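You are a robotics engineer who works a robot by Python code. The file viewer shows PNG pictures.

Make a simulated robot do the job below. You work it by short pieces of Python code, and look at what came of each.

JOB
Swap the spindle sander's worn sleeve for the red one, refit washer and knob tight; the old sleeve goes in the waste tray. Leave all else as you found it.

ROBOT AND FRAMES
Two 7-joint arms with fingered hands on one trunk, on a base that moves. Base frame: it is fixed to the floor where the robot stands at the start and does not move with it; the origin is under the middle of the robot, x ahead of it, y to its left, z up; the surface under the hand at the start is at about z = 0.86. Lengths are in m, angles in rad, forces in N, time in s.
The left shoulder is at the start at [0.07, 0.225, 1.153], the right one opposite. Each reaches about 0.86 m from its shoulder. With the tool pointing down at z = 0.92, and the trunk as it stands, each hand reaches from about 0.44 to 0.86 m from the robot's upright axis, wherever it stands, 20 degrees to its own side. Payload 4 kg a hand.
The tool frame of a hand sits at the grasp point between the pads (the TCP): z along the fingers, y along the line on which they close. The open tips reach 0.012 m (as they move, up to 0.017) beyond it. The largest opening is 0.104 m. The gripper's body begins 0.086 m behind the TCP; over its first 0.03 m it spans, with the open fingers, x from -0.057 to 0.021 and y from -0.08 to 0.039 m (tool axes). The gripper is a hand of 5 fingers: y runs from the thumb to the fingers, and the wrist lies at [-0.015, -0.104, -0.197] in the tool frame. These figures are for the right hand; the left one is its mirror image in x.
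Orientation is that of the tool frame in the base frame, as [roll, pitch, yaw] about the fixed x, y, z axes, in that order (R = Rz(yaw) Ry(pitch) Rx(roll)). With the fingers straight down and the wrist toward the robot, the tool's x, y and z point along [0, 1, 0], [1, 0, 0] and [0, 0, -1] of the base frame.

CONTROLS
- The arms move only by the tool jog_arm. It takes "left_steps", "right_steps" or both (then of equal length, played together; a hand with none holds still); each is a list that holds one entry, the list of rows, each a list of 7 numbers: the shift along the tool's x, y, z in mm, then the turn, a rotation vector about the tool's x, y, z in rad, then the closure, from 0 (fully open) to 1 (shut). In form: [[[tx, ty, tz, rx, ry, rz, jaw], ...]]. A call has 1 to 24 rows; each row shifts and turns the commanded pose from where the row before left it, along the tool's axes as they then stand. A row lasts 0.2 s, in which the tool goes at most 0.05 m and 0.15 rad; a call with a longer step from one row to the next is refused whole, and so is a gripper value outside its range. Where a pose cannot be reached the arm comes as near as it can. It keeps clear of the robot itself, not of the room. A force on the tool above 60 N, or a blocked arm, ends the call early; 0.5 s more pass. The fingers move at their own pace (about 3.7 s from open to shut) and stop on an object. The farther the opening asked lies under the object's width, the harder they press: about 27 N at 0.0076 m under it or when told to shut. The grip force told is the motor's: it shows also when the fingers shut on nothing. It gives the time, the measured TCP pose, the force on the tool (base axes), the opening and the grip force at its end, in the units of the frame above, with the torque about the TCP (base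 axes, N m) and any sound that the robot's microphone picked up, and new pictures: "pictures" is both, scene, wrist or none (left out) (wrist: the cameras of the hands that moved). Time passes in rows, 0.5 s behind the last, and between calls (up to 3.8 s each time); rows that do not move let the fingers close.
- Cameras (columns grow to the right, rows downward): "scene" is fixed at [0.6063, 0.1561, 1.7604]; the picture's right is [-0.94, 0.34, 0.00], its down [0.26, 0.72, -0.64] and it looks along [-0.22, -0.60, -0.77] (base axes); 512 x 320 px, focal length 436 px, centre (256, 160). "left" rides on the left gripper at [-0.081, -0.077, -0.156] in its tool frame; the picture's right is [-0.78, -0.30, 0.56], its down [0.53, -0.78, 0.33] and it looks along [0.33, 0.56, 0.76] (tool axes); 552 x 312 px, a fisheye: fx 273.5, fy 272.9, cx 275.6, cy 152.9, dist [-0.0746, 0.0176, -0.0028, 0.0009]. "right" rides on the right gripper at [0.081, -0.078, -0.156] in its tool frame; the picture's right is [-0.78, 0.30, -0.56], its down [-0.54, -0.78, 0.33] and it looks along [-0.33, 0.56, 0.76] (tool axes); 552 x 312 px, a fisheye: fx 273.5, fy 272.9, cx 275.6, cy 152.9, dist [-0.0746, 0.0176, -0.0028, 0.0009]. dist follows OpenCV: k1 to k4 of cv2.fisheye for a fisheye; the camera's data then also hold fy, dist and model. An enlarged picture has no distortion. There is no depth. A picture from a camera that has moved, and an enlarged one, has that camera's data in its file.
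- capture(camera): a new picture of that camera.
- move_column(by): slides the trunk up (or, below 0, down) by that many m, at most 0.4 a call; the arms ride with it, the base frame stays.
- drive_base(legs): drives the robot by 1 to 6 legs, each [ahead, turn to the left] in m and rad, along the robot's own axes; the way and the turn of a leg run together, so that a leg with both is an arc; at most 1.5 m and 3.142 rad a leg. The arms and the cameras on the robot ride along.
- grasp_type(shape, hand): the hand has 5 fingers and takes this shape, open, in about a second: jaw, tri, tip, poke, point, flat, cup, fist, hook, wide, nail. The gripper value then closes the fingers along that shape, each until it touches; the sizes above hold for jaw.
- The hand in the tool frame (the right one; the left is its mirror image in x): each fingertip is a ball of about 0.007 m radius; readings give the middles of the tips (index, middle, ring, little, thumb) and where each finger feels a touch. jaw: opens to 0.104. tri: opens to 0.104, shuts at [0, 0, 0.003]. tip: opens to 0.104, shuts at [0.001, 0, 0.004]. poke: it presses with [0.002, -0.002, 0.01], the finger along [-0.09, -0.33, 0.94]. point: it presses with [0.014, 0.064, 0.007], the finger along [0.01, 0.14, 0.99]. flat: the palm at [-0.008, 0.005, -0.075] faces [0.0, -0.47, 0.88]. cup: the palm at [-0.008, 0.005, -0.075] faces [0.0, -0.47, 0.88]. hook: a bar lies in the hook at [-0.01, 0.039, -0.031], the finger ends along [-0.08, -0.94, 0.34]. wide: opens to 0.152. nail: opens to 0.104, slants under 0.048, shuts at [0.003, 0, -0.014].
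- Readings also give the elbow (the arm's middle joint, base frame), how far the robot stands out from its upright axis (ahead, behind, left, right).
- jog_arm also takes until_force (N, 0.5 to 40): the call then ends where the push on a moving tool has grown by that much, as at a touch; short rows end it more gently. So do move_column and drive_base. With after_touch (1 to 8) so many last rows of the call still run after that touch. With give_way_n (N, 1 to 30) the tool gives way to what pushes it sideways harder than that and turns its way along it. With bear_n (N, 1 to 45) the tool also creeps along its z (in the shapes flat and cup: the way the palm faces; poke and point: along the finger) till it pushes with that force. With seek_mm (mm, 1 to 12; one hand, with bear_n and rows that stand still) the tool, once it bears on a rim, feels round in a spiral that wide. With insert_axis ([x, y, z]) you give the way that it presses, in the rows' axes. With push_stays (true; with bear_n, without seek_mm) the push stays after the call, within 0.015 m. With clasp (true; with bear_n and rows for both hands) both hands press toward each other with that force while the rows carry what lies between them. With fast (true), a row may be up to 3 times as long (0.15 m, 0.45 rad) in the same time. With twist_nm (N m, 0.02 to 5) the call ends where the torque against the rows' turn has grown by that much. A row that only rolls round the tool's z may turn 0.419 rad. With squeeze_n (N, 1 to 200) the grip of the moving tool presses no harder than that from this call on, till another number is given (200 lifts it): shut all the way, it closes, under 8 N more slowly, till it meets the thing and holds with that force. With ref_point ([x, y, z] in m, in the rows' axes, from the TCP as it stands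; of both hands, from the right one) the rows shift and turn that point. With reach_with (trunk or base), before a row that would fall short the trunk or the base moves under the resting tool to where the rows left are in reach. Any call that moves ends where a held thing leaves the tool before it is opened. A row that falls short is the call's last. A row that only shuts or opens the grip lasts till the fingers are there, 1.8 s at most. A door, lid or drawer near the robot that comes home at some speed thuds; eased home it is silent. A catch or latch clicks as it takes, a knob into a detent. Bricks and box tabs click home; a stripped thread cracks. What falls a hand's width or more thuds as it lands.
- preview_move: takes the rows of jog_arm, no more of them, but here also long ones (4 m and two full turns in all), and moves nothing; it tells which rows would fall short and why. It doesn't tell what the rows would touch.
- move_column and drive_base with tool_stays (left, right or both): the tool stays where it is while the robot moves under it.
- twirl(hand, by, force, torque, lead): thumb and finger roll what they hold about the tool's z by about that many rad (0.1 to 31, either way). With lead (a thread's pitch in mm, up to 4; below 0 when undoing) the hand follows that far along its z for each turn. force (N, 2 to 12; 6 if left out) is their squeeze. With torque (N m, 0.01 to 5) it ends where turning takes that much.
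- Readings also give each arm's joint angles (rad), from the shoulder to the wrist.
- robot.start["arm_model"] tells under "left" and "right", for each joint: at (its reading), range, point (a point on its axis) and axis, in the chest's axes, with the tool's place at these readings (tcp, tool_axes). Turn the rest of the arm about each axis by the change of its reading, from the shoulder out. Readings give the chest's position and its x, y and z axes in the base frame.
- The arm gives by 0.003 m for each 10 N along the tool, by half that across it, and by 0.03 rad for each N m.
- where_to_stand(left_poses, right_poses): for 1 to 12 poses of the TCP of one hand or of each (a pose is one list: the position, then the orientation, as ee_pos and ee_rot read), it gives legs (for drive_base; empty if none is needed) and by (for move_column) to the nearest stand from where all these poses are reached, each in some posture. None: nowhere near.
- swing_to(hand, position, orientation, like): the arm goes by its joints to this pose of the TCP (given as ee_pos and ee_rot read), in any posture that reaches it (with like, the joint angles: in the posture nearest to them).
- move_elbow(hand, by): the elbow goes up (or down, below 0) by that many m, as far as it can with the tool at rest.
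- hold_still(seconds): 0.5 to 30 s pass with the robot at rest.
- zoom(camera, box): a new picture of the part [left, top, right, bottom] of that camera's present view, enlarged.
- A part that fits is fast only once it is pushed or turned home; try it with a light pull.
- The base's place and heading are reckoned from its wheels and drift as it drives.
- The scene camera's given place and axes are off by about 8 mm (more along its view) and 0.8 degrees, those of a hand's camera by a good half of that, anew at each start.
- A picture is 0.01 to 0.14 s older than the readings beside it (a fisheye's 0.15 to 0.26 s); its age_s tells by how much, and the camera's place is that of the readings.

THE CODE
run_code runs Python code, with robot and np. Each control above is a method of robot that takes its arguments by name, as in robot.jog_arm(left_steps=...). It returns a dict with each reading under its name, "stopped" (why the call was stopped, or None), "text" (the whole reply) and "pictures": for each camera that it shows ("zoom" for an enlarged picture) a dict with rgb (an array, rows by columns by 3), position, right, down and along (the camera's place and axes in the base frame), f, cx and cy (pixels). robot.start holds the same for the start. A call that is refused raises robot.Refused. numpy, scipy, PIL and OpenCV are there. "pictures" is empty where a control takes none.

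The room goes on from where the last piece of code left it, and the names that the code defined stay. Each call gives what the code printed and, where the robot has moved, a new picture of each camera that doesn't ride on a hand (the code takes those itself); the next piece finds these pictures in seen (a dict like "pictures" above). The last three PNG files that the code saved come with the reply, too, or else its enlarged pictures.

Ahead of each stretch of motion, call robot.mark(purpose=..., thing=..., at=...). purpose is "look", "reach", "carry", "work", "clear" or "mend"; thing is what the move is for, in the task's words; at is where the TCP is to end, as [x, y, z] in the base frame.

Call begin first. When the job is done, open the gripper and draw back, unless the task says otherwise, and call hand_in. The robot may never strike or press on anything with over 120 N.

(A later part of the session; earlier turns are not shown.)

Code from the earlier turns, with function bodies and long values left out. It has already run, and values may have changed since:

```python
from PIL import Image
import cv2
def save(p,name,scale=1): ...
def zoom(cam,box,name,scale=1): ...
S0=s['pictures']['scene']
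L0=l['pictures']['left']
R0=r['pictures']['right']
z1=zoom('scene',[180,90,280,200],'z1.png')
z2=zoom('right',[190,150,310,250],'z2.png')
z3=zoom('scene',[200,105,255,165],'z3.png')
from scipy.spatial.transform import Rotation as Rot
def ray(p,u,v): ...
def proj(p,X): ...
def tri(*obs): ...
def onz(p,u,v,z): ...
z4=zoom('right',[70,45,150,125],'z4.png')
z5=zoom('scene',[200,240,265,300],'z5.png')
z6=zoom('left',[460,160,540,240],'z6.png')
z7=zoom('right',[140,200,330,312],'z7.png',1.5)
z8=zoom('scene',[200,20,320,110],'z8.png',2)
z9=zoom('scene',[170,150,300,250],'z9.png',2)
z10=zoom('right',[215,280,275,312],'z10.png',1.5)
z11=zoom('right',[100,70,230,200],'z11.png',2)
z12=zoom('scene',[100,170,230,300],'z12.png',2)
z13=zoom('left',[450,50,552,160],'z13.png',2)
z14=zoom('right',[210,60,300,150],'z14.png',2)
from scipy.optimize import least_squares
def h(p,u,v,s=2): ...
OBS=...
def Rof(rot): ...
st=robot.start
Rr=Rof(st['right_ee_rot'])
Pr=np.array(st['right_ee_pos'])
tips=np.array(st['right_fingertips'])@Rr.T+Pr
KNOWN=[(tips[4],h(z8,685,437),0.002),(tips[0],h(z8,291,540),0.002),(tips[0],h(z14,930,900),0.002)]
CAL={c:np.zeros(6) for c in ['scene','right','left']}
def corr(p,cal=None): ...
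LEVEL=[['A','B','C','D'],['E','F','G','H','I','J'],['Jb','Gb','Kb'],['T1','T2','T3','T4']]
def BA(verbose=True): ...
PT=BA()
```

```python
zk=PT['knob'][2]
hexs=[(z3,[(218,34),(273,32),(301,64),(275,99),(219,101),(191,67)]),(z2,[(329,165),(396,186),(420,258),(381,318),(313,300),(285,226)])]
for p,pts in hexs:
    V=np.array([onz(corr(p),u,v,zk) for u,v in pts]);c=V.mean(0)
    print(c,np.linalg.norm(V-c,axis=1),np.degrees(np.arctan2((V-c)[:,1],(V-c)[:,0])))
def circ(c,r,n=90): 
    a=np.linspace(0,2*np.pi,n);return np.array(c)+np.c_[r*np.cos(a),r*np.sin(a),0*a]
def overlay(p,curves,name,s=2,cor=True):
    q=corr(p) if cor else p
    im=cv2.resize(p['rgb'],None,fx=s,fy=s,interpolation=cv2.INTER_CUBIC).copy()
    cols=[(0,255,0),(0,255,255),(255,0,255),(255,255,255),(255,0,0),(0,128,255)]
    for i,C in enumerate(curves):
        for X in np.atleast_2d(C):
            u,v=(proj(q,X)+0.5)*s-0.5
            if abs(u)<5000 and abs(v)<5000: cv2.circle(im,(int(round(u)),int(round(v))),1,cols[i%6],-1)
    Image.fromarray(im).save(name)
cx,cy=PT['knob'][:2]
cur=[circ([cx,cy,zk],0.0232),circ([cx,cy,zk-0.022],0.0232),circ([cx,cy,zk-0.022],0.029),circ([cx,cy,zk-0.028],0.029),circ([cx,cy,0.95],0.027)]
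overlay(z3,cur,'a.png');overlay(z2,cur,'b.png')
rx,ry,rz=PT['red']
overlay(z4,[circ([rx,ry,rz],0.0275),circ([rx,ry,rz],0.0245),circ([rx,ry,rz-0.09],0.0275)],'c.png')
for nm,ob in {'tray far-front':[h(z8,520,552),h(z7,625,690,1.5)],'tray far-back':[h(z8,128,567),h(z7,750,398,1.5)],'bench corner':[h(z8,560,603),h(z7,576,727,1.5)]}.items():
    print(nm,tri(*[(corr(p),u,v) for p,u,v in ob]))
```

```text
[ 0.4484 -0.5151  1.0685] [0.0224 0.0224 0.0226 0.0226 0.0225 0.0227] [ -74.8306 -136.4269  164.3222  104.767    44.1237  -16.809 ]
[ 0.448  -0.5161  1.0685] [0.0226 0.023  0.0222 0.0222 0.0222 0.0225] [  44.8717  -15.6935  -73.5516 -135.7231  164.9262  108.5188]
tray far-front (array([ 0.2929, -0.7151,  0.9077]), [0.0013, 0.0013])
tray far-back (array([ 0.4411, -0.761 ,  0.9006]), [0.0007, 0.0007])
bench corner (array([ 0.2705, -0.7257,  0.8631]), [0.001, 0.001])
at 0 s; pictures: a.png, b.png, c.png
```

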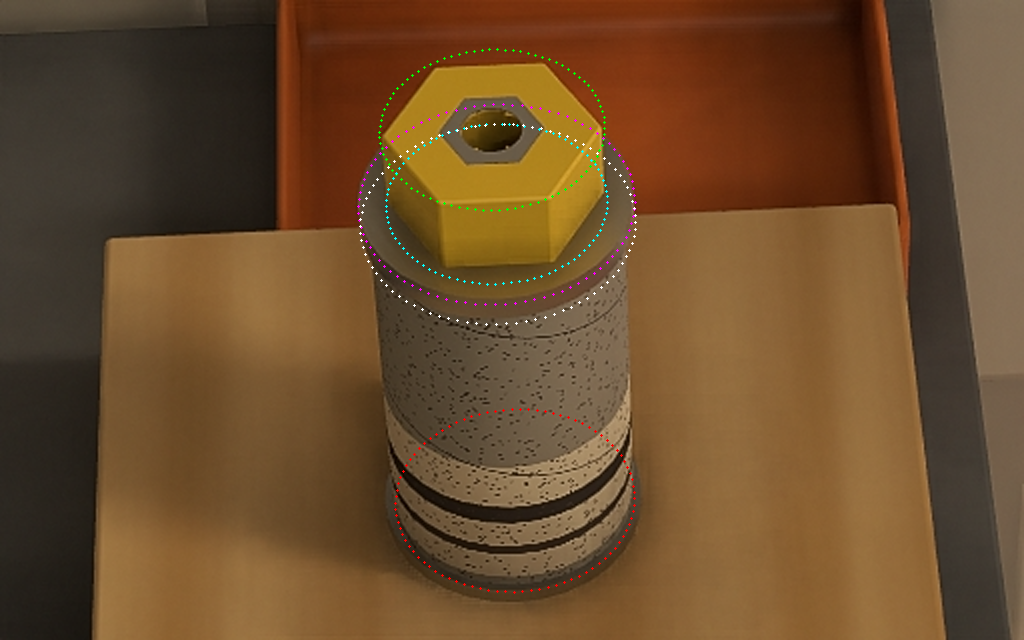

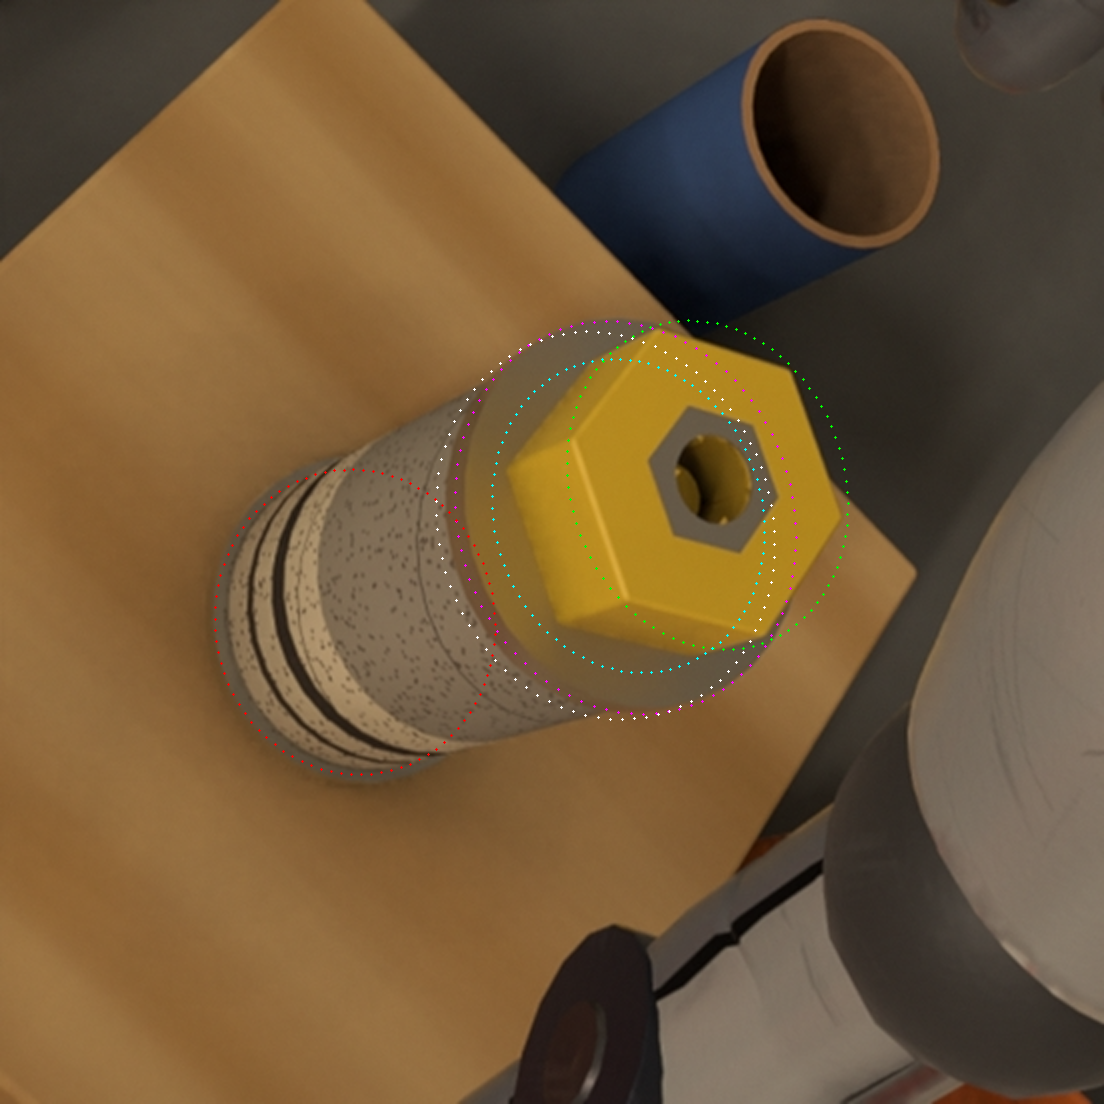

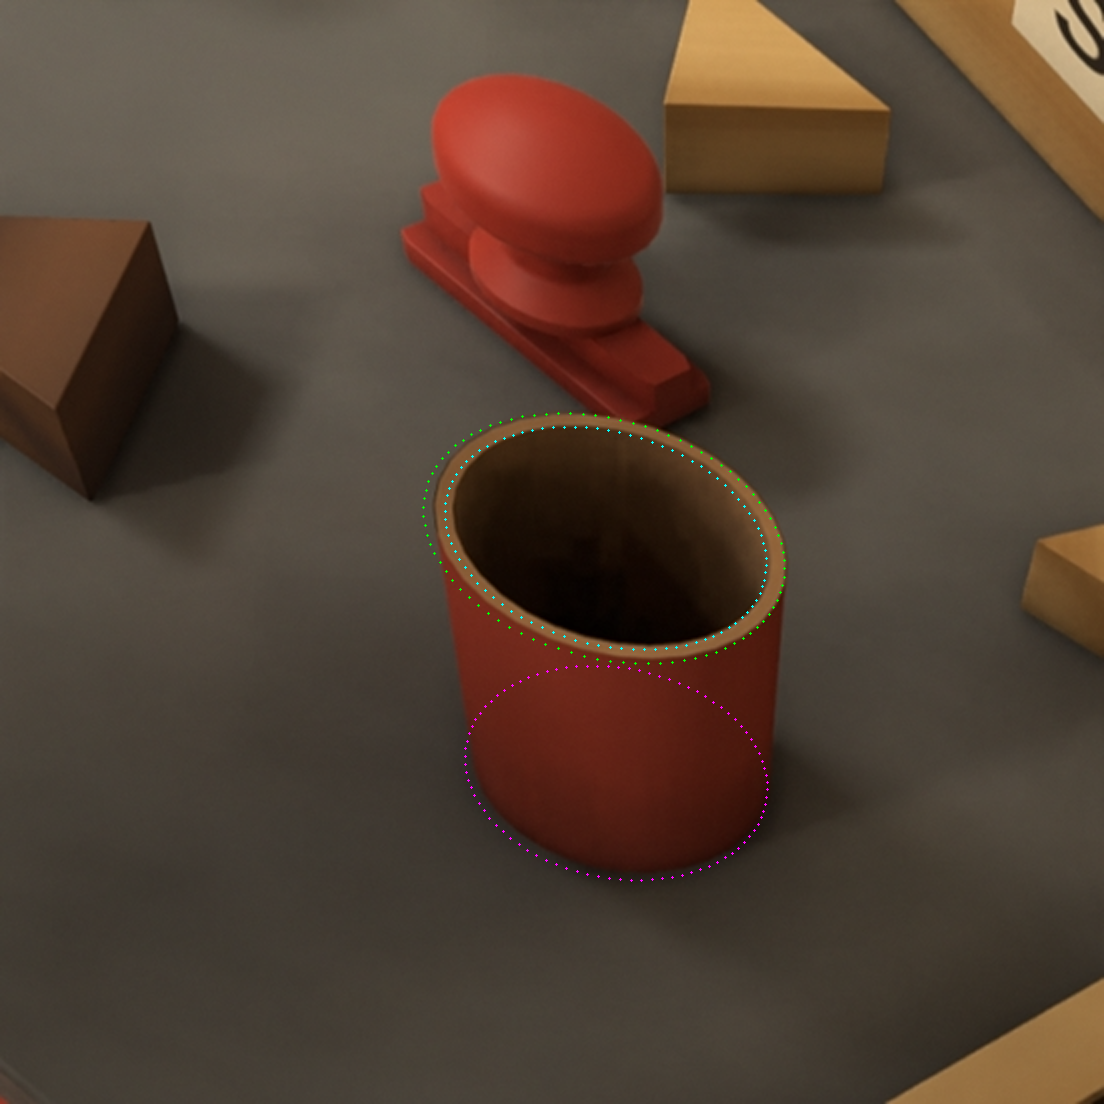

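```python
U=np.array([np.cos(np.radians(-15)),np.sin(np.radians(-15)),0]);Vv=np.array([-U[1],U[0],0])
def uv(X): return np.array([X@U,X@Vv,X[2]])
for nm,X in [('frame',onz(corr(z7),88/1.5,660/1.5,0)),('wall',onz(corr(z7),229/1.5,492/1.5,0)),('door1',onz(corr(S0),850/2.5,590/2.5,0)),('door2',onz(corr(S0),1130/2.5,573/2.5,0)),
 ('benchback',onz(corr(S0),245/2.5,280/2.5,0.863)),('bc',np.array([ 0.2705, -0.7257,  0.8631])),('knob',PT['knob']),('elbow',np.array(st['right_elbow'])),('T4',PT['T4']),('T2',PT['T2']),
 ('tray nf',onz(corr(z7),450/1.5,535/1.5,0.905)),('tray ff',onz(corr(z7),625/1.5,692/1.5,0.905)),('tray fb',onz(corr(z7),752/1.5,398/1.5,0.905)),('tray nf bottom',onz(corr(z7),415/1.5,528/1.5,0.863)),
 ('brick',tri((corr(z7),413/1.5,689/1.5),(corr(z9),957/2,205/2))[0])]:
    print(nm,X,uv(X))
def Rdown(yawdeg): return Rof([np.pi,0,np.radians(yawdeg)])
CUR={'right':(np.array(st['right_ee_pos']),Rof(st['right_ee_rot'])),'left':(np.array(st['left_ee_pos']),Rof(st['left_ee_rot']))}
def rows_from(P0,R0_,poses,jaws):
    rows=[];P,R=P0,R0_
    for (Pn,Rn),j in zip(poses,jaws):
        rows.append([float(x) for x in list(R.T@(Pn-P)*1000)+list(Rot.from_matrix(R.T@Rn).as_rotvec())+[j]]);P,R=Pn,Rn
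    return rows
pv=robot.preview_move(right_steps=[rows_from(*CUR['right'],[(np.array([cx,cy,1.11]),Rdown(104.5)),(np.array([cx,cy,1.06]),Rdown(104.5))],[0,0])])
print(pv)
```

```text
frame [ 0.1179 -0.6913  0.    ] [ 0.2928 -0.6372  0.    ]
wall [ 0.3066 -0.7519  0.    ] [ 0.4908 -0.6469  0.    ]
door1 [-0.0864 -0.6533  0.    ] [ 0.0856 -0.6534  0.    ]
door2 [-0.5934 -0.5192 -0.    ] [-0.4388 -0.6551 -0.    ]
benchback [ 0.7412 -0.8497  0.863 ] [ 0.9359 -0.6289  0.863 ]
bc [ 0.2705 -0.7257  0.8631] [ 0.4491 -0.631   0.8631]
knob [ 0.4484 -0.5163  1.0685] [ 0.5667 -0.3826  1.0685]
elbow [ 0.0016 -0.5285  1.2699] [ 0.1383 -0.5101  1.2699]
T4 [ 0.3349 -0.5783  0.9472] [ 0.4732 -0.4719  0.9472]
T2 [ 0.5624 -0.4551  0.9472] [ 0.661  -0.294   0.9472]
tray nf [ 0.3246 -0.6055  0.905 ] [ 0.4703 -0.5008  0.905 ]
tray ff [ 0.2926 -0.7189  0.905 ] [ 0.4687 -0.6187  0.905 ]
tray fb [ 0.44  -0.758  0.905] [ 0.6212 -0.6183  0.905 ]
tray nf bottom [ 0.3232 -0.6076  0.863 ] [ 0.4695 -0.5033  0.863 ]
brick [ 0.2178 -0.6504  0.6635] [ 0.3788 -0.5719  0.6635]
{'stopped': None, 'text': 'every row is in reach\nright fingertips at the last pose, as now bent (base frame): [[0.503, -0.495, 1.056], [0.508, -0.512, 1.055], [0.513, -0.528, 1.059], [0.514, -0.543, 1.078], [0.391, -0.531, 1.058]]', 'every row is in reach': '', 'right fingertips at the last pose, as now bent (base frame)': [[0.503, -0.495, 1.056], [0.508, -0.512, 1.055], [0.513, -0.528, 1.059], [0.514, -0.543, 1.078], [0.391, -0.531, 1.058]], 'pictures': {}}
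at 0 s; pictures: scene
```

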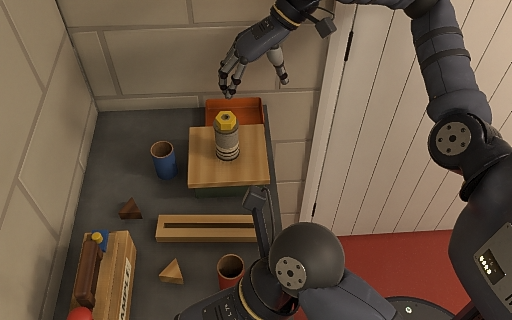

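```python
from scipy.spatial.transform import Slerp
from scipy.interpolate import PchipInterpolator
LAST={'r':robot.start}
def show(r,keys=None):
    LAST['r']=r
    for line in r['text'].split('\n'):
        if line.startswith(('left_','chest axes','stands out','robot x','trunk')): continue
        print(line)
    return r
def pose():
    r=LAST['r'];return np.array(r['right_ee_pos']),Rof(r['right_ee_rot'])
def clo(w): return float(np.clip(1-w/0.104,0,1))
def path(wps,jaw,v=0.03,w=0.11,nmin=3,start=None):
    """smooth rows through waypoints [(pos,R),...]"""
    P0,R0_=start or pose()
    Ps=np.array([P0]+[np.array(p,float) for p,_ in wps]);Rs=Rot.from_matrix([R0_]+[R for _,R in wps])
    seg=[max(np.linalg.norm(Ps[i+1]-Ps[i])/v,(Rs[i].inv()*Rs[i+1]).magnitude()/w,1e-3) for i in range(len(wps))]
    T=np.r_[0,np.cumsum(seg)];n=max(nmin,int(np.ceil(T[-1]*1.15))+1)
    x=np.arange(1,n+1)/n;sv=np.clip((0.35*x+0.65*(3*x**2-2*x**3))*T[-1],0,T[-1])
    Pi=PchipInterpolator(T,Ps)(sv);Ri=Slerp(T,Rs)(sv).as_matrix()
    jaws=[jaw(xx) for xx in sv/T[-1]] if callable(jaw) else [jaw]*n
    return rows_from(P0,R0_,list(zip(Pi,Ri)),jaws)
def jog(rows,**k): return show(robot.jog_arm(right_steps=[rows],**k))
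def zm(cam,box,name,scale=2):
    p=robot.zoom(camera=cam,box=[int(b) for b in box])['pictures']['zoom'];p['cam']=cam;save(p,name,scale);return p
def cap(cam,name=None,scale=2):
    p=robot.capture(camera=cam)['pictures'][cam];p['cam']=cam
    if name: save(p,name,scale)
    return p
def zat(cam,X,half,name,scale=2):
    p=cap(cam);u,v=proj(corr(p),X);H,W=p['rgb'].shape[:2]
    return zm(cam,[max(0,u-half),max(0,v-half),min(W,u+half),min(H,v+half)],name,scale)
tgt=[cx,cy,1.095]
robot.mark(purpose='reach',thing='knob',at=[float(cx),float(cy),1.062])
show(robot.grasp_type(shape='tri',hand='right'))
rows=path([(tgt,Rdown(44.5))],clo(0.066));print(len(rows))
pv=robot.preview_move(right_steps=[rows]);print(pv['text'])
if 'every row is in reach' in pv['text']:
    jog(rows)
    R1=cap('right','a.png');y1=zat('right',PT['knob'],70,'b.png');y2=zat('scene',PT['knob'],35,'c.png')
```

```text
t: 0.9
right_ee_pos: [0.3945, -0.4687, 1.1808]
right_ee_rot: [3.141, 0.0, 1.571]
right_wrist_force: [0.4, 0.0, -1.0]
right_ft_torque: [0.0, 0.02, 0.02]
right_gripper_width: 0.1024
right_finger_force: 0.1
right_shape: tri
right_fingertips: [[0.0082, 0.0581, 0.0026], [-0.0092, 0.0591, 0.0039], [-0.025, -0.008, -0.0501], [-0.0356, -0.0086, -0.0543], [-0.0005, -0.0592, 0.0023]]
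right_joint angles: [0.674, 1.995, -0.223, 1.89, 1.93, -1.269, 0.211]
right_elbow: [0.0016, -0.5285, 1.2699]
chest position: [0.001, 0.0004, 1.1534]
10
every row is in reach
right fingertips at the last pose, as now bent (base frame): [[0.495, -0.552, 1.091], [0.484, -0.564, 1.09], [0.425, -0.528, 1.144], [0.417, -0.535, 1.15], [0.407, -0.474, 1.092]]
t: 3.4
right_ee_pos: [0.4503, -0.5165, 1.0949]
right_ee_rot: [3.139, -0.001, 0.779]
right_wrist_force: [0.0, 0.1, -0.5]
right_ft_torque: [-0.04, -0.04, -0.02]
right_gripper_width: 0.0661
right_finger_force: 0.1
right_shape: tri
right_fingertips: [[0.0096, 0.0398, 0.0043], [-0.0086, 0.0404, 0.0041], [-0.0251, -0.0075, -0.0552], [-0.0359, -0.0077, -0.0616], [-0.0003, -0.0403, 0.003]]
right_joint angles: [0.164, 2.128, -0.141, 1.929, 1.501, -1.134, 1.204]
right_elbow: [0.0593, -0.5068, 1.3274]
right joints allow a turn about the tool's z of: [2.618, -2.094]
chest position: [0.0011, 0.0005, 1.1536]
at 3 s; pictures: scene, a.png, b.png, c.png
```

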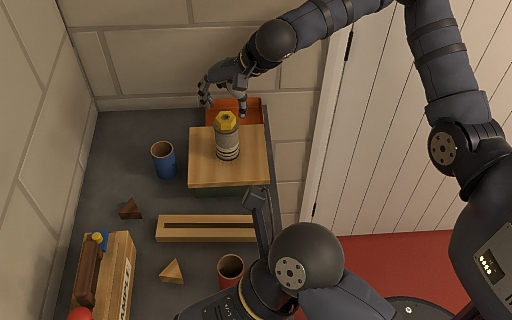

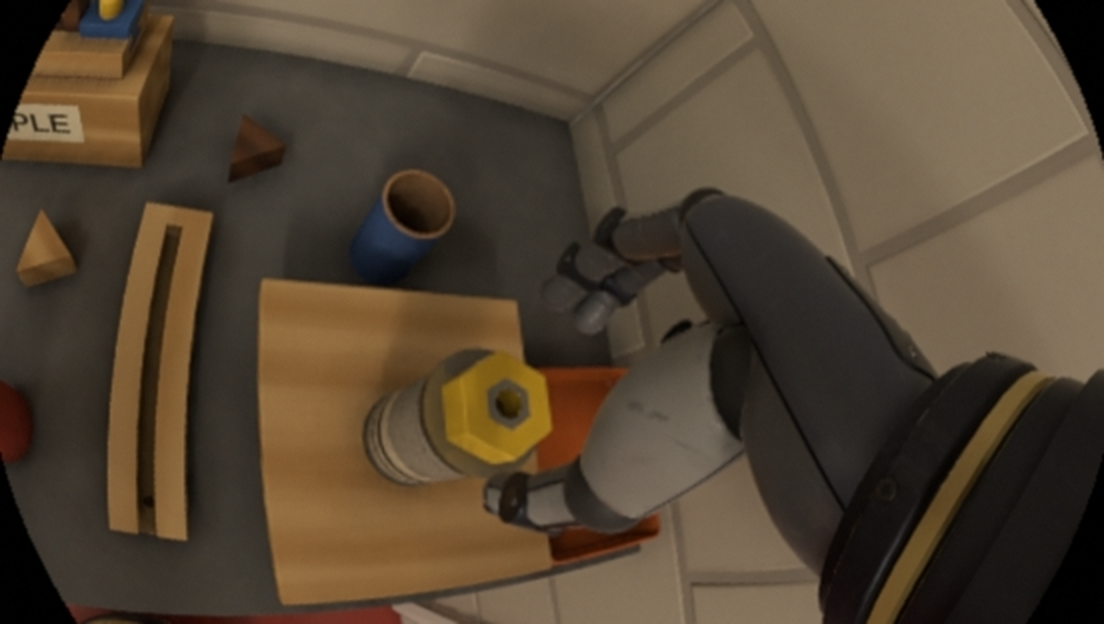

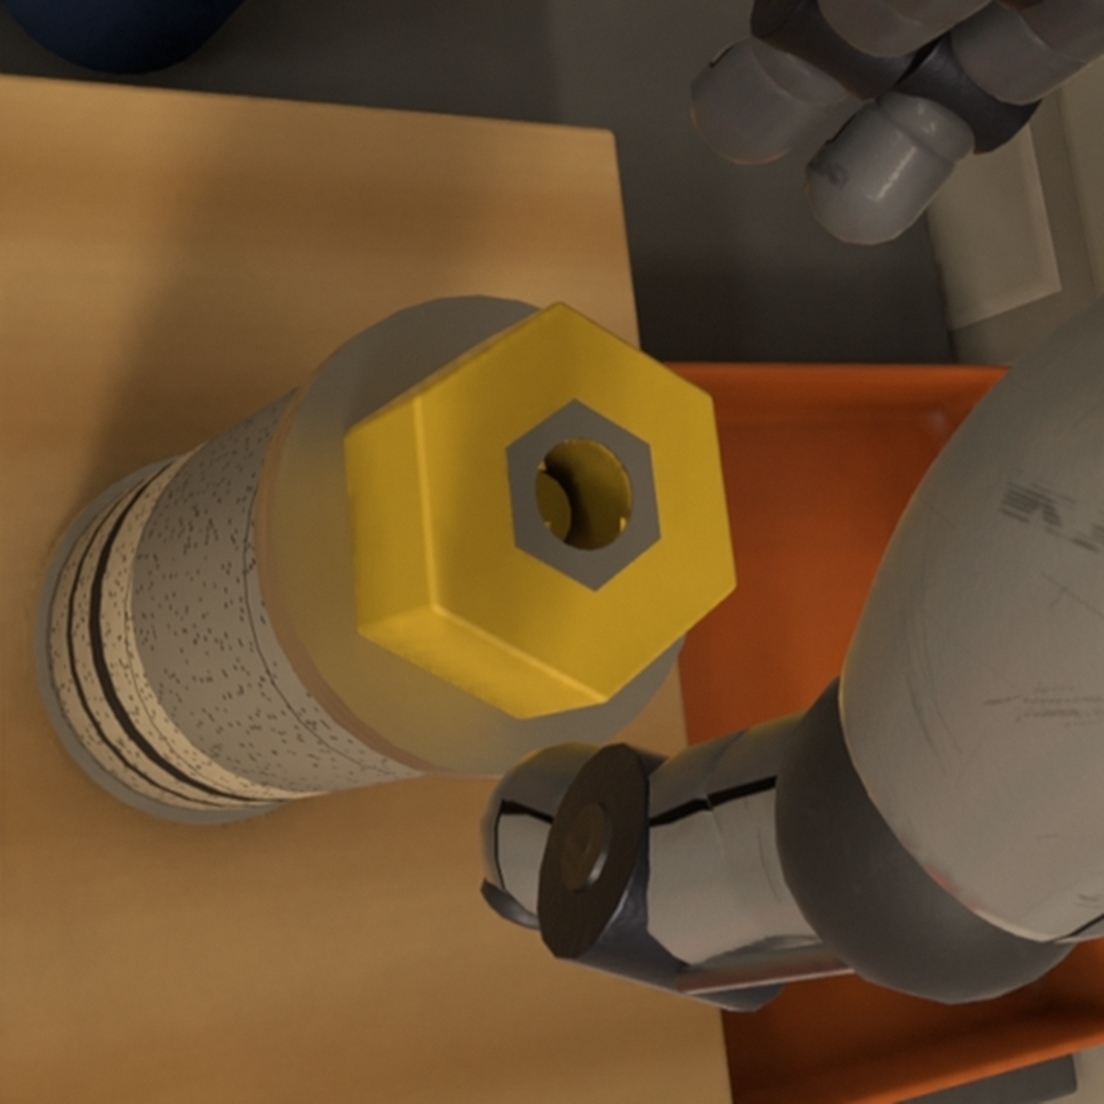

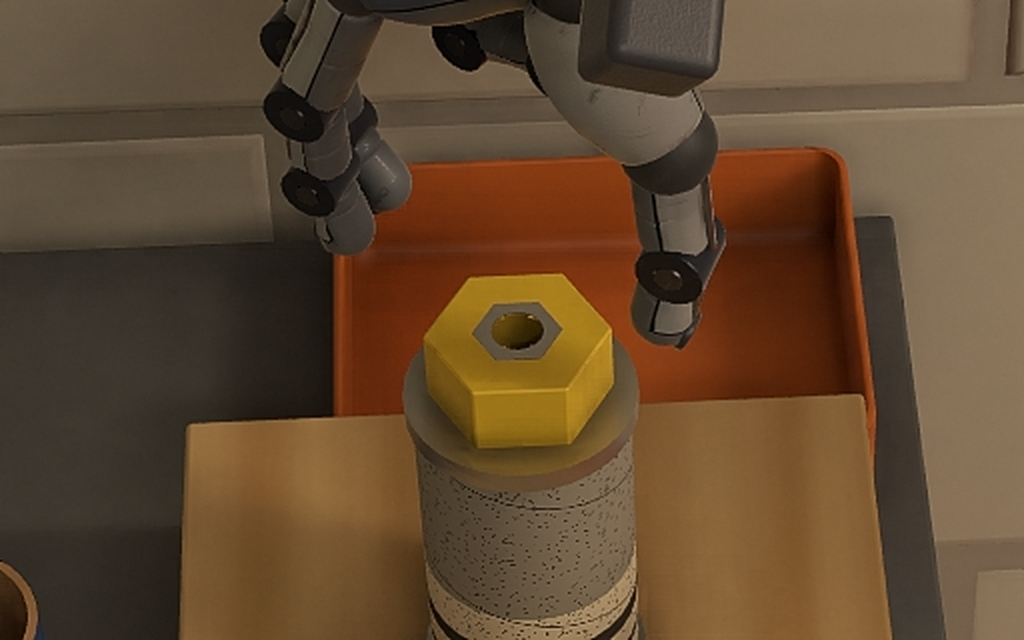

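```python
def tipsW():
    P,R=pose();return np.array(LAST['r']['right_fingertips'])@R.T+P
t=tipsW()
KNOWN+=[(t[0],h(y1,748,108),0.0007),(t[1],h(y1,862,188),0.0007),(t[4],h(y1,568,830),0.0015),(t[0],h(y2,347,226),0.0007),(t[1],h(y2,385,185),0.0007),(t[4],h(y2,664,313),0.001)]
OBS['knob']+=[h(y1,585,494),h(y2,517,330)]
OBS['T1']+=[h(y1,612,129),h(y2,187,424)]
OBS['T2']+=[h(R1,262,279)];OBS['T3']+=[h(R1,283,604)];OBS['T4']+=[h(R1,552,567),h(y2,863,394)]
OBS['A']+=[h(R1,213,212)];OBS['B']+=[h(R1,147,203)];OBS['E']+=[h(R1,73,258)];OBS['F']+=[h(R1,41,209)];OBS['H']+=[h(R1,285,147)];OBS['I']+=[h(R1,246,114)];OBS['blue']+=[h(R1,418,204)]
OBS['k1']=[h(y1,576,398),h(z2,753,424),h(y2,472,331)]
OBS['k2']=[h(y1,595,591),h(z2,674,534),h(y2,562,329)]
PT=BA()
for X,(p,u,v),_ in KNOWN: print(proj(corr(p),X)-[u,v])
```

```text
{'scene': array([-0.0141, -0.0052, -0.024 , -0.01  , -0.0011,  0.0019]), 'right': array([-0.0044,  0.0063, -0.0082, -0.0015,  0.0043, -0.0033]), 'left': array([-0.0007, -0.0001, -0.001 , -0.0018,  0.0012,  0.0022])} 42.23426743516206
A [ 0.6456 -0.4346  0.8825] [0.0015 0.0013 0.0019] [0.0002, 0.0002, 0.0006, 0.001]
B [ 0.6635 -0.3799  0.8825] [0.0017 0.0014 0.0019] [0.0004, 0.0001, 0.0003, 0.0002]
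C [ 0.6382 -0.4087  0.8825] [0.0015 0.0013 0.0019] [0.0002, 0.0001, 0.0003]
D [ 0.6421 -0.3959  0.8825] [0.0016 0.0013 0.0019] [0.0006, 0.0002, 0.0007]
E [ 0.6311 -0.3121  0.8859] [0.0017 0.0014 0.0019] [0.0006, 0.0015, 0.0009, 0.0004, 0.0017]
F [ 0.6747 -0.2836  0.8863] [0.0019 0.0016 0.0019] [0.0006, 0.0006, 0.0004, 0.0005, 0.0003]
G [ 0.6283 -0.2597  0.8859] [0.0019 0.0016 0.0019] [0.0012, 0.0007, 0.001, 0.0004]
H [ 0.697  -0.5028  0.8863] [0.0016 0.0016 0.0019] [0.0007, 0.0002, 0.0006, 0.0014]
I [ 0.7338 -0.4678  0.886 ] [0.0018 0.0017 0.0019] [0.0003, 0.0012, 0.0007, 0.0016]
J [ 0.6849 -0.4529  0.886 ] [0.0016 0.0015 0.0019] [0.0003, 0.0004, 0.0006]
Jb [ 0.6857 -0.4534  0.8573] [0.0017 0.0015 0.0021] [0.0002, 0.0008, 0.001]
Gb [ 0.6282 -0.2606  0.8574] [0.0019 0.0016 0.0021] [0.0004, 0.0003, 0.0005]
Kb [ 0.4453 -0.306   0.8574] [0.0013 0.0012 0.0021] [0.0002, 0.0002]
knob [ 0.4498 -0.5179  1.0651] [0.0004 0.0008 0.0012] [0.0002, 0.0001, 0.0002, 0.0001]
blue [ 0.5998 -0.5737  0.9475] [0.0011 0.0014 0.0018] [0.0004, 0.0003, 0.0005]
red [ 0.5292 -0.2262  0.9462] [0.0016 0.0015 0.0018] [0.0006, 0.0003, 0.0007]
T1 [ 0.519  -0.6307  0.9416] [0.0007 0.0012 0.0016] [0.0002, 0.0002, 0.0003, 0.0002]
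T2 [ 0.565  -0.4558  0.9418] [0.001  0.001  0.0015] [0.0005, 0.0004, 0.0005]
T3 [ 0.3803 -0.4073  0.9417] [0.0009 0.0009 0.0016] [0.0006, 0.0009, 0.0009]
T4 [ 0.3347 -0.5816  0.9417] [0.0007 0.0009 0.0016] [0.0005, 0.0005, 0.0, 0.0]
k1 [ 0.4606 -0.5205  1.0657] [0.0005 0.0009 0.0013] [0.0003, 0.0003, 0.0]
k2 [ 0.4394 -0.5149  1.0653] [0.0005 0.0009 0.0013] [0.0002, 0.0001, 0.0001]
[ 0.7166 -1.3471]
[ 3.6198 -0.8887]
[10.9938  8.0516]
[-4.2405 -1.7696]
[-0.2014 -1.3025]
[0.6182 0.0244]
[0.5781 2.2095]
[-0.3968 -1.2789]
[-0.5567 -1.8383]
at 3 s; pictures: none, as the robot has not moved
```

```python
cx,cy=PT['knob'][:2]
rows=path([([cx,cy,1.0595],Rdown(44.5))],clo(0.054),v=0.012)
rows+=[[0,0,0,0,0,0,1.0]]+[[0,0,0,0,0,0,1.0]]*2
jog(rows)
y3=zat('right',PT['knob']-[0,0,0.02],75,'b.png');y4=zat('scene',PT['knob']-[0,0,0.03],35,'c.png')
```

```text
t: 7.2
right_ee_pos: [0.4493, -0.5181, 1.0583]
right_ee_rot: [-3.141, 0.0, 0.771]
right_wrist_force: [-0.8, 0.2, 0.2]
right_mean force: [-0.65, 0.95, -0.08]
right_ft_torque: [0.02, 0.01, 0.0]
right_gripper_width: 0.0314
right_finger_force: 26.6
right_shape: tri
right_fingertips: [[0.0091, 0.0246, 0.0036], [-0.0092, 0.0234, 0.0036], [-0.0249, -0.005, -0.0649], [-0.0368, -0.0062, -0.0698], [0.0003, -0.0247, 0.0029]]
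right_touch: [[0.0087, 0.0199, 0.0044], [-0.0088, 0.0196, 0.0029], -, -, [0.0003, -0.0193, 0.0031]]
right_joint angles: [0.148, 2.084, -0.197, 1.972, 1.407, -1.096, 1.279]
right_elbow: [0.0638, -0.5132, 1.3113]
right joints allow a turn about the tool's z of: [2.618, -2.269]
chest position: [0.0013, 0.0002, 1.1536]
at 7 s; pictures: scene, b.png, c.png
```

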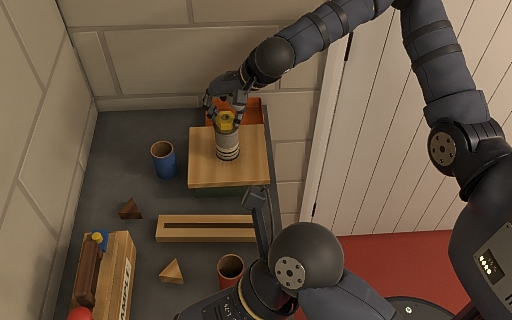

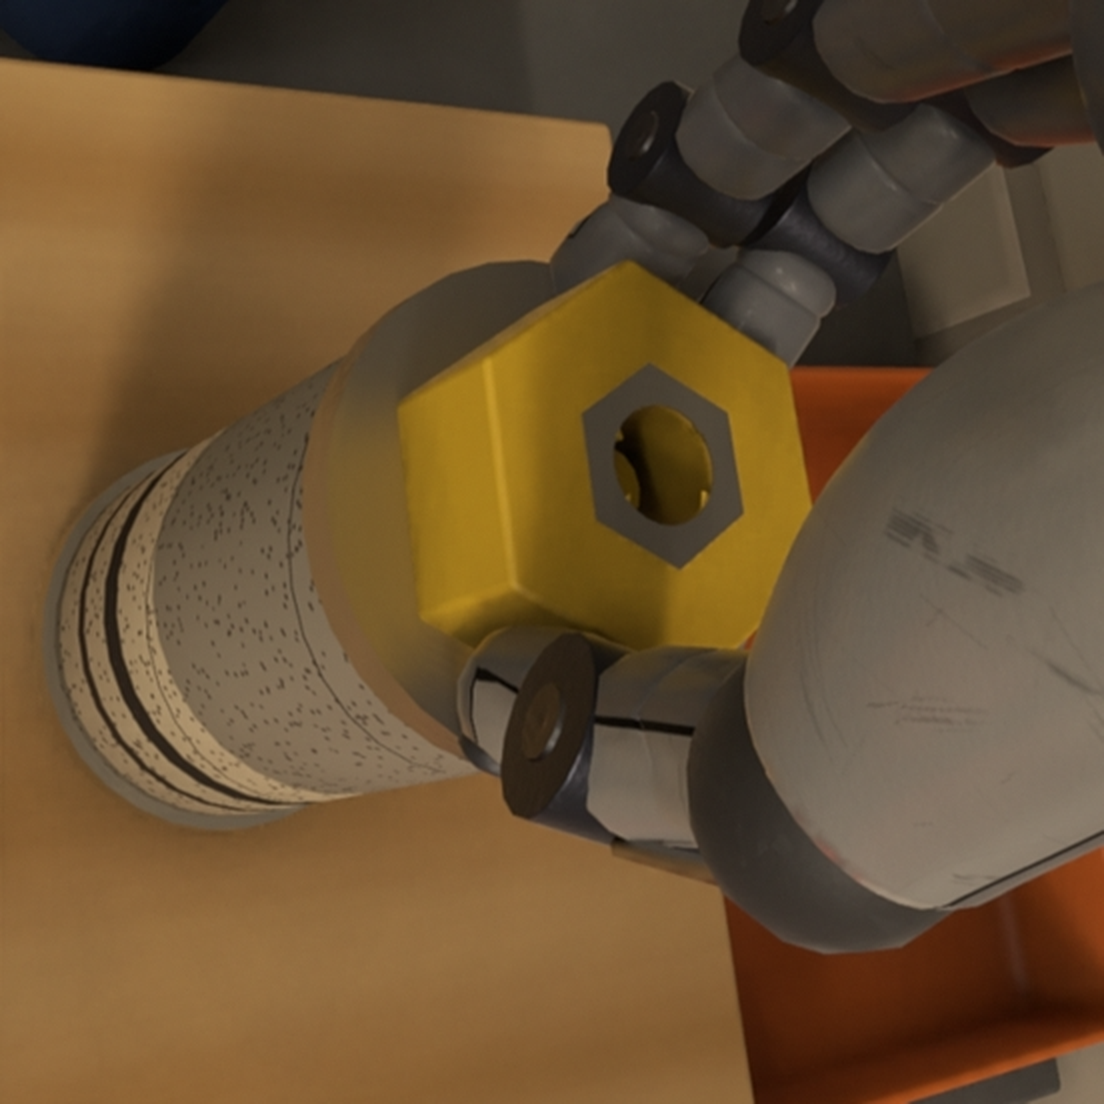

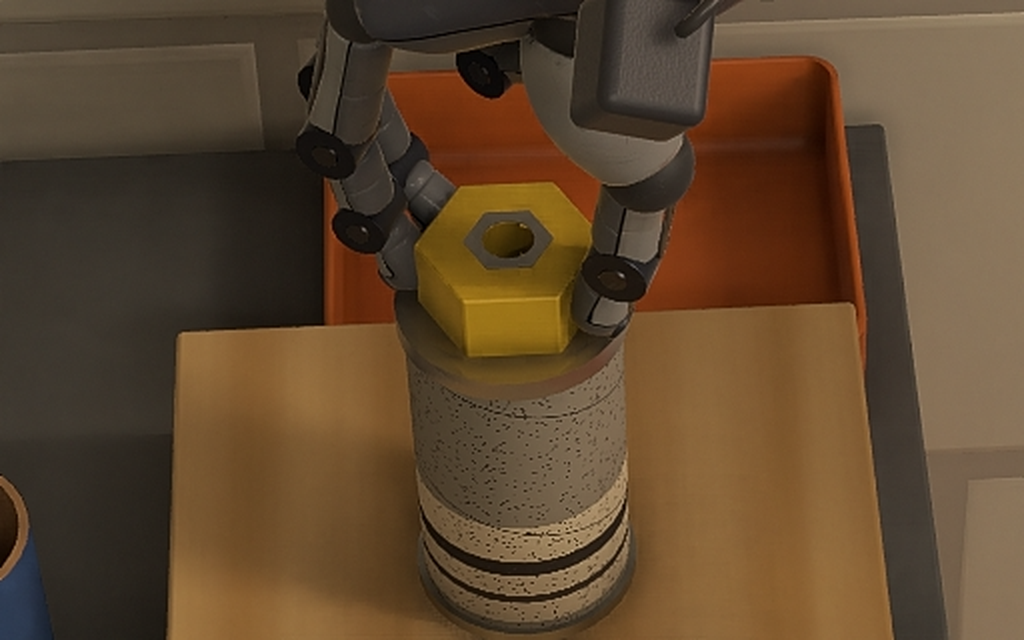

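```python
robot.mark(purpose='work',thing='knob',at=[float(cx),float(cy),1.059])
rows=[[0,0,0,0,0,-a,1.0] for a in [0.04,0.07,0.1,0.13,0.16,0.19,0.19,0.167]]
jog(rows,twist_nm=1.0)
y5=zat('right',PT['knob']-[0,0,0.02],75,'b.png');y6=zat('scene',PT['knob']-[0,0,0.03],35,'c.png')
```

```text
t: 9.3
right_ee_pos: [0.4496, -0.5182, 1.0586]
right_ee_rot: [-3.138, -0.004, 1.826]
right_wrist_force: [3.0, -0.9, -1.0]
right_ft_torque: [-0.02, -0.03, -0.05]
right_gripper_width: 0.0314
right_finger_force: 27.2
right_shape: tri
right_fingertips: [[0.0091, 0.0246, 0.0036], [-0.0092, 0.0234, 0.0036], [-0.0249, -0.005, -0.0649], [-0.0368, -0.0062, -0.0698], [0.0008, -0.0245, 0.0028]]
right_touch: [[0.0091, 0.0201, 0.004], [-0.0087, 0.0199, 0.0028], -, -, [0.0006, -0.0197, 0.0028]]
right_joint angles: [0.607, 1.824, -0.492, 1.721, 1.955, -1.04, -0.262]
right_elbow: [0.0416, -0.5485, 1.222]
right joints allow a turn about the tool's z of: [3.665, -1.222]
chest position: [0.0005, -0.0015, 1.1531]
at 9 s; pictures: scene, b.png, c.png
```

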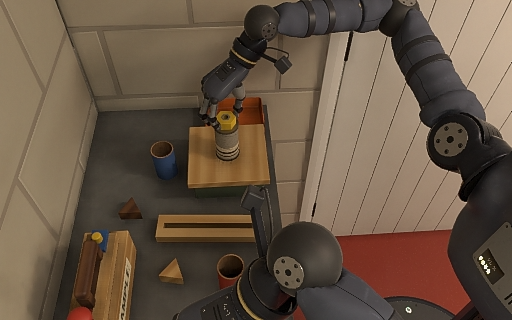

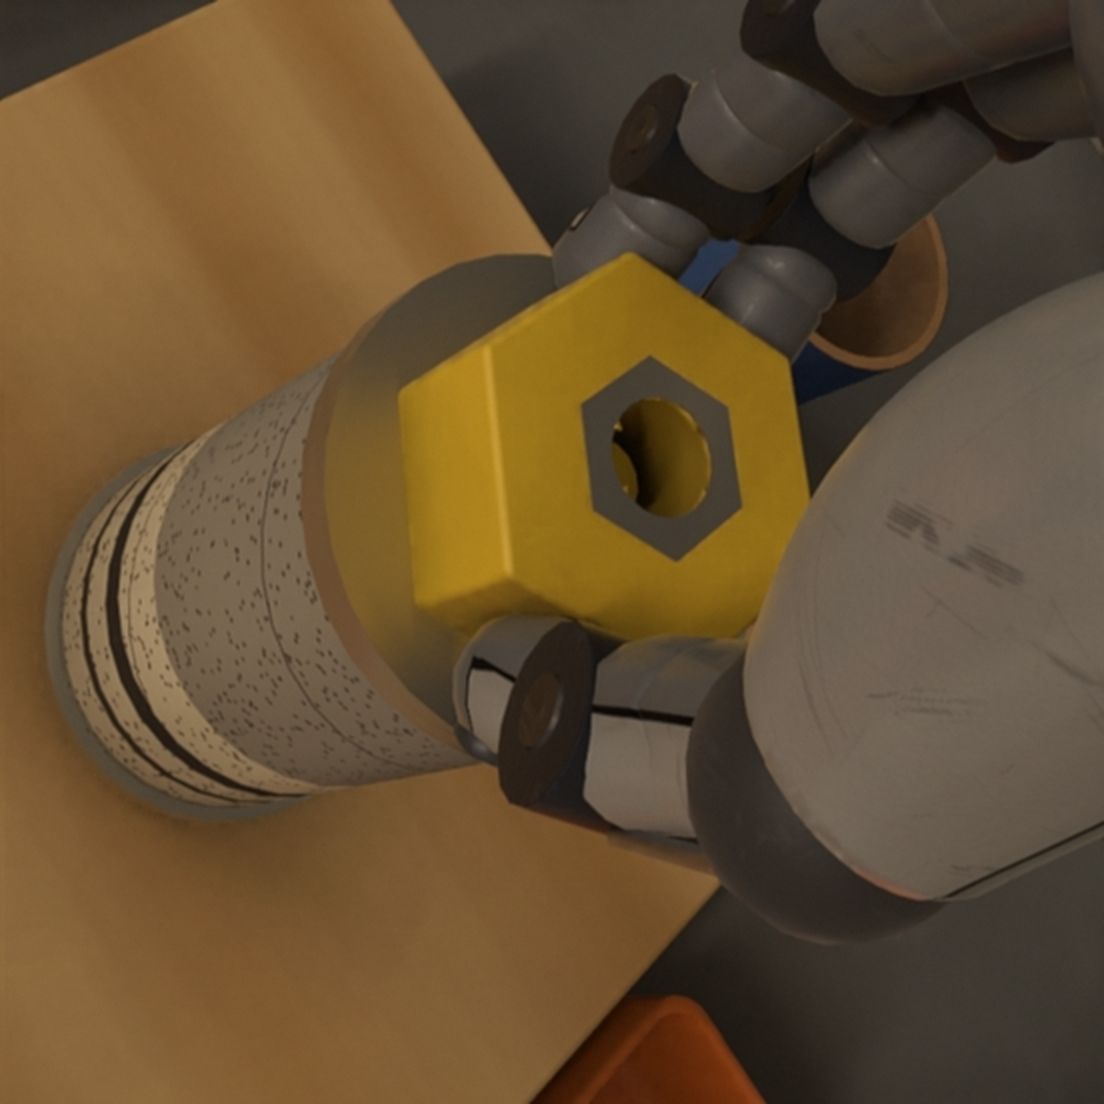

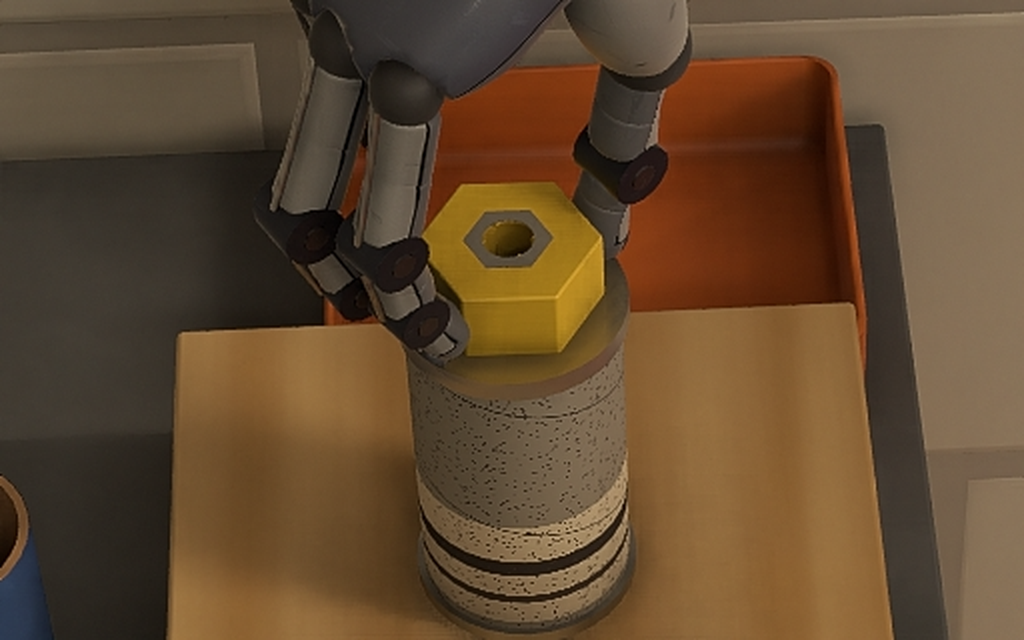

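```python
def greyhex(p,c,rad):
    im=cv2.GaussianBlur(p['rgb'].astype(np.float32),(0,0),0.7)
    H,W=im.shape[:2];yy,xx=np.mgrid[:H,:W]
    m=((xx-c[0])**2+((yy-c[1])/0.72)**2<rad**2)
    b=np.clip((im[...,2]-35)/35,0,1)*m
    return np.array([(b*xx).sum(),(b*yy).sum()])/b.sum()
a=greyhex(y4,(254,120),30);b=greyhex(y6,(254,119.5),30)
k=proj(corr(y4),PT['knob']+[0,0,0.001])-proj(corr(y4),PT['knob'])
print(a,b,k,(b-a)[1]/k[1]*6)
overlay(y1,[circ(PT['knob'],0.0057),circ(PT['knob']-[0,0,0.010],0.005),circ(PT['knob']-[0,0,0.013],0.005),circ(PT['knob']-[0,0,0.020],0.0231),circ(PT['knob']-[0,0,0.020],0.029),circ(PT['knob']-[0,0,0.026],0.029)],'a.png')
```

```text
[254.3134 117.4599] [254.2891 118.5404] [-0.0884 -1.4495] -4.4725430841740375
at 9 s; pictures: a.png
```

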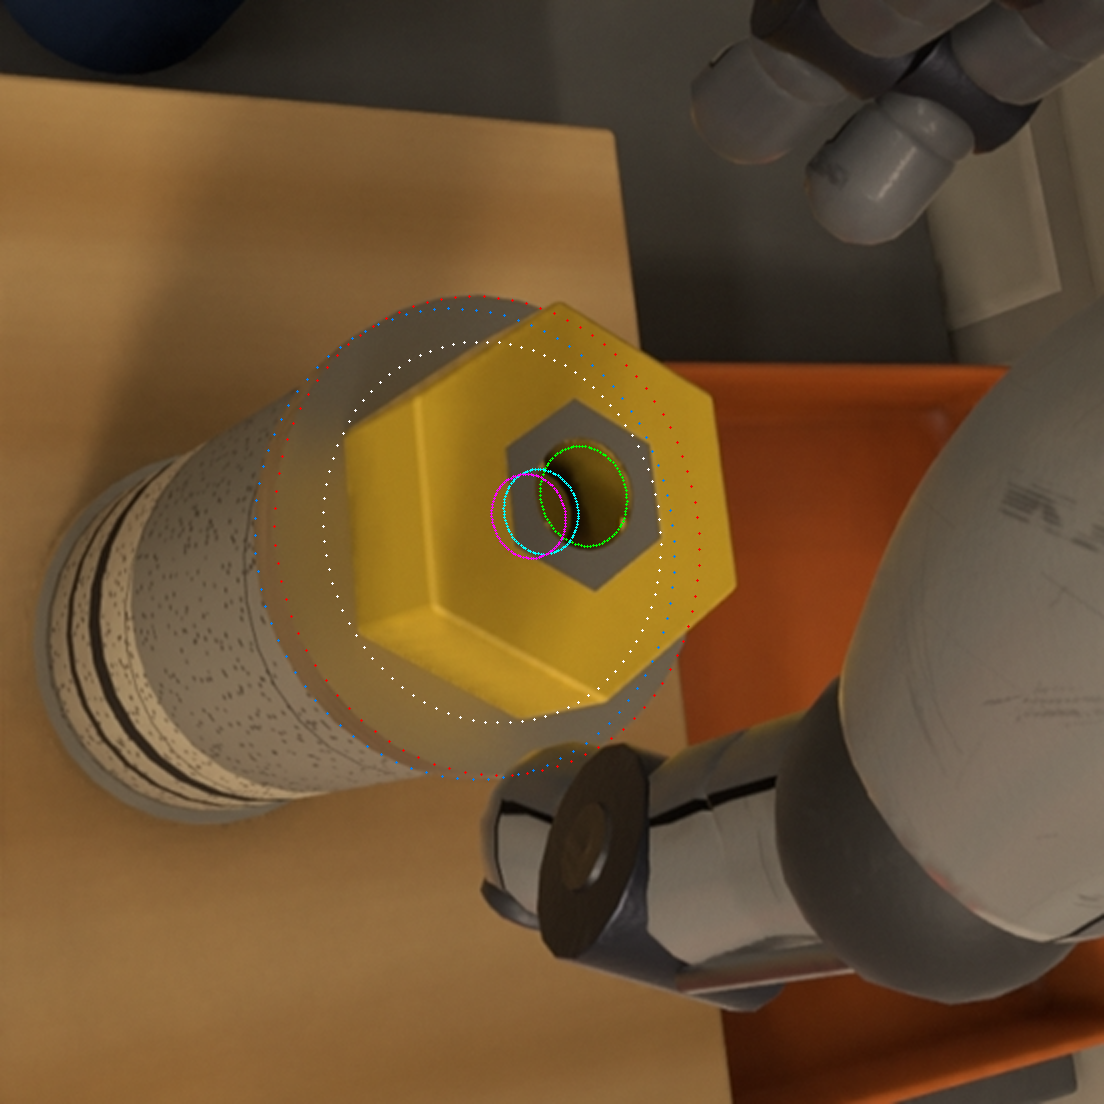

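```python
def prof(p,u0,u1,v0,v1):
    im=p['rgb'].astype(float);return (im[v0:v1,u0:u1,0]-im[v0:v1,u0:u1,2]).mean(1),im[v0:v1,u0:u1,1].mean(1)
for p in (y4,y6):
    print('top',prof(p,240,270,88,97)[1].round(0));print('insert top',prof(p,246,262,101,110)[0].round(0));print('insert bottom',prof(p,246,262,129,139)[0].round(0));print('edge',prof(p,240,270,144,154)[1].round(0))
im=np.hstack([cv2.resize(p['rgb'][80:210,190:325],None,fx=5,fy=5,interpolation=cv2.INTER_CUBIC) for p in (y4,y6)]);Image.fromarray(im).save('a.png')
```

```text
top [ 48.  48.  46.  58. 106. 108. 110. 111. 108.]
insert top [121. 121. 119. 110.  83.  49.  29.  25.  27.]
insert bottom [22. 20. 20. 24. 38. 62. 81. 89. 92. 94.]
edge [ 98. 103. 106. 105. 107. 130. 137. 117. 116. 117.]
top [ 47.  47.  45.  69. 106. 102. 103. 104. 104.]
insert top [128. 130. 127. 108.  73.  42.  31.  30.  35.]
insert bottom [ 27.  26.  28.  39.  68. 104. 123. 128. 128. 128.]
edge [116. 117. 115. 117. 126. 138. 118. 103. 108. 107.]
at 9 s; pictures: a.png
```

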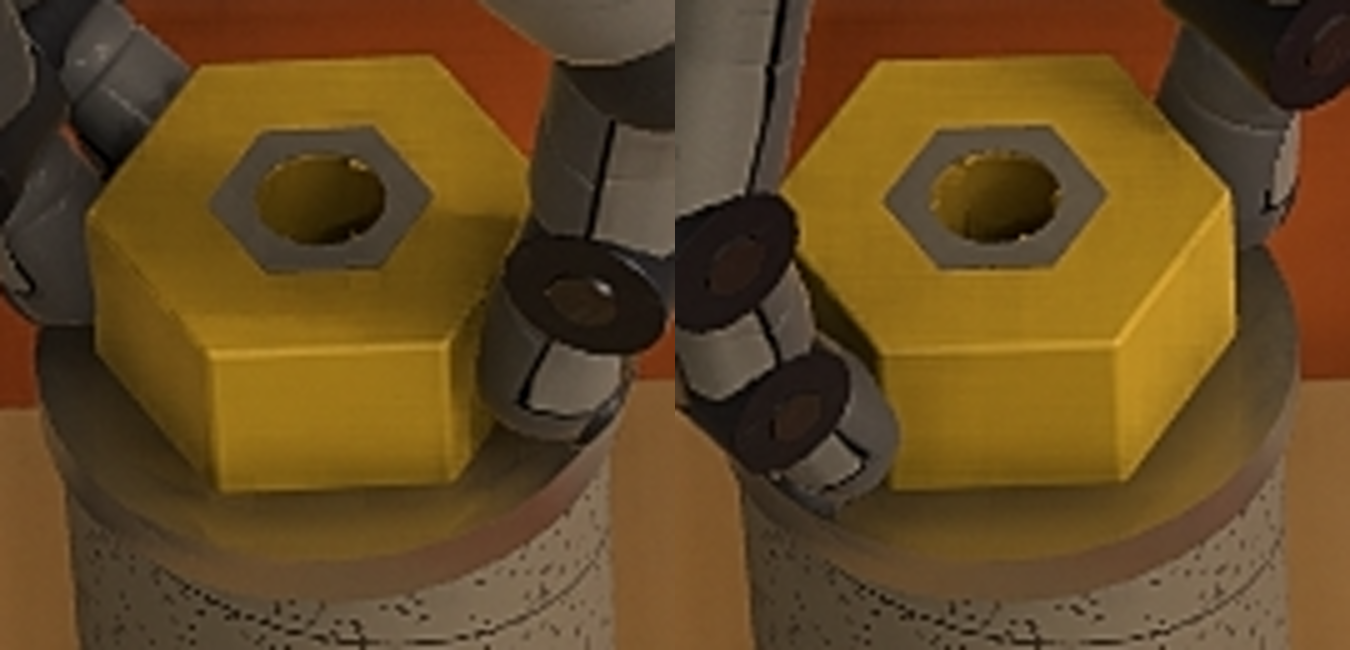

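```python
robot.mark(purpose='work',thing='knob',at=[float(cx),float(cy),1.062])
show(robot.grasp_type(shape='tip',hand='right'))
show(robot.twirl(hand='right',by=-6.28,lead=-1.75,force=6))
y7=zat('right',PT['knob']-[0,0,0.02],75,'b.png');y8=zat('scene',PT['knob']-[0,0,0.03],35,'c.png')
```

```text
t: 10.2
right_ee_pos: [0.4469, -0.5169, 1.0613]
right_ee_rot: [-3.138, -0.002, 1.822]
right_wrist_force: [-0.2, -0.5, -0.2]
right_ft_torque: [-0.01, -0.02, 0.02]
right_gripper_width: 0.098
right_finger_force: 0.0
right_shape: tip
right_fingertips: [[0.0005, 0.0569, 0.0026], [-0.0089, -0.0024, -0.0417], [-0.0245, -0.0074, -0.0589], [-0.036, -0.0078, -0.0636], [-0.0004, -0.0569, 0.003]]
right_joint angles: [0.606, 1.826, -0.489, 1.719, 1.955, -1.047, -0.258]
right_elbow: [0.0402, -0.547, 1.2248]
chest position: [-0.0017, -0.0009, 1.1525]
t: 43.2
right_ee_pos: [0.4493, -0.518, 1.0638]
right_ee_rot: [3.139, -0.01, 1.821]
right_wrist_force: [1.1, -0.2, 0.4]
right_mean force: [-0.05, 0.1, -0.57]
right_ft_torque: [-0.01, 0.02, 0.01]
right_gripper_width: 0.0489
right_finger_force: 0.0
right_shape: tip
right_fingertips: [[-0.0001, 0.0315, 0.0041], [-0.0081, -0.0038, -0.0472], [-0.025, -0.0068, -0.0585], [-0.0363, -0.0093, -0.0635], [-0.0002, -0.0326, 0.0033]]
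right_joint angles: [0.572, 1.836, -0.466, 1.712, 1.981, -1.03, -0.269]
right_elbow: [0.0441, -0.5475, 1.2287]
chest position: [-0.0007, -0.0, 1.1529]
fingers rolled: -6.283
strokes: 3
at 43 s; pictures: scene, b.png, c.png
```

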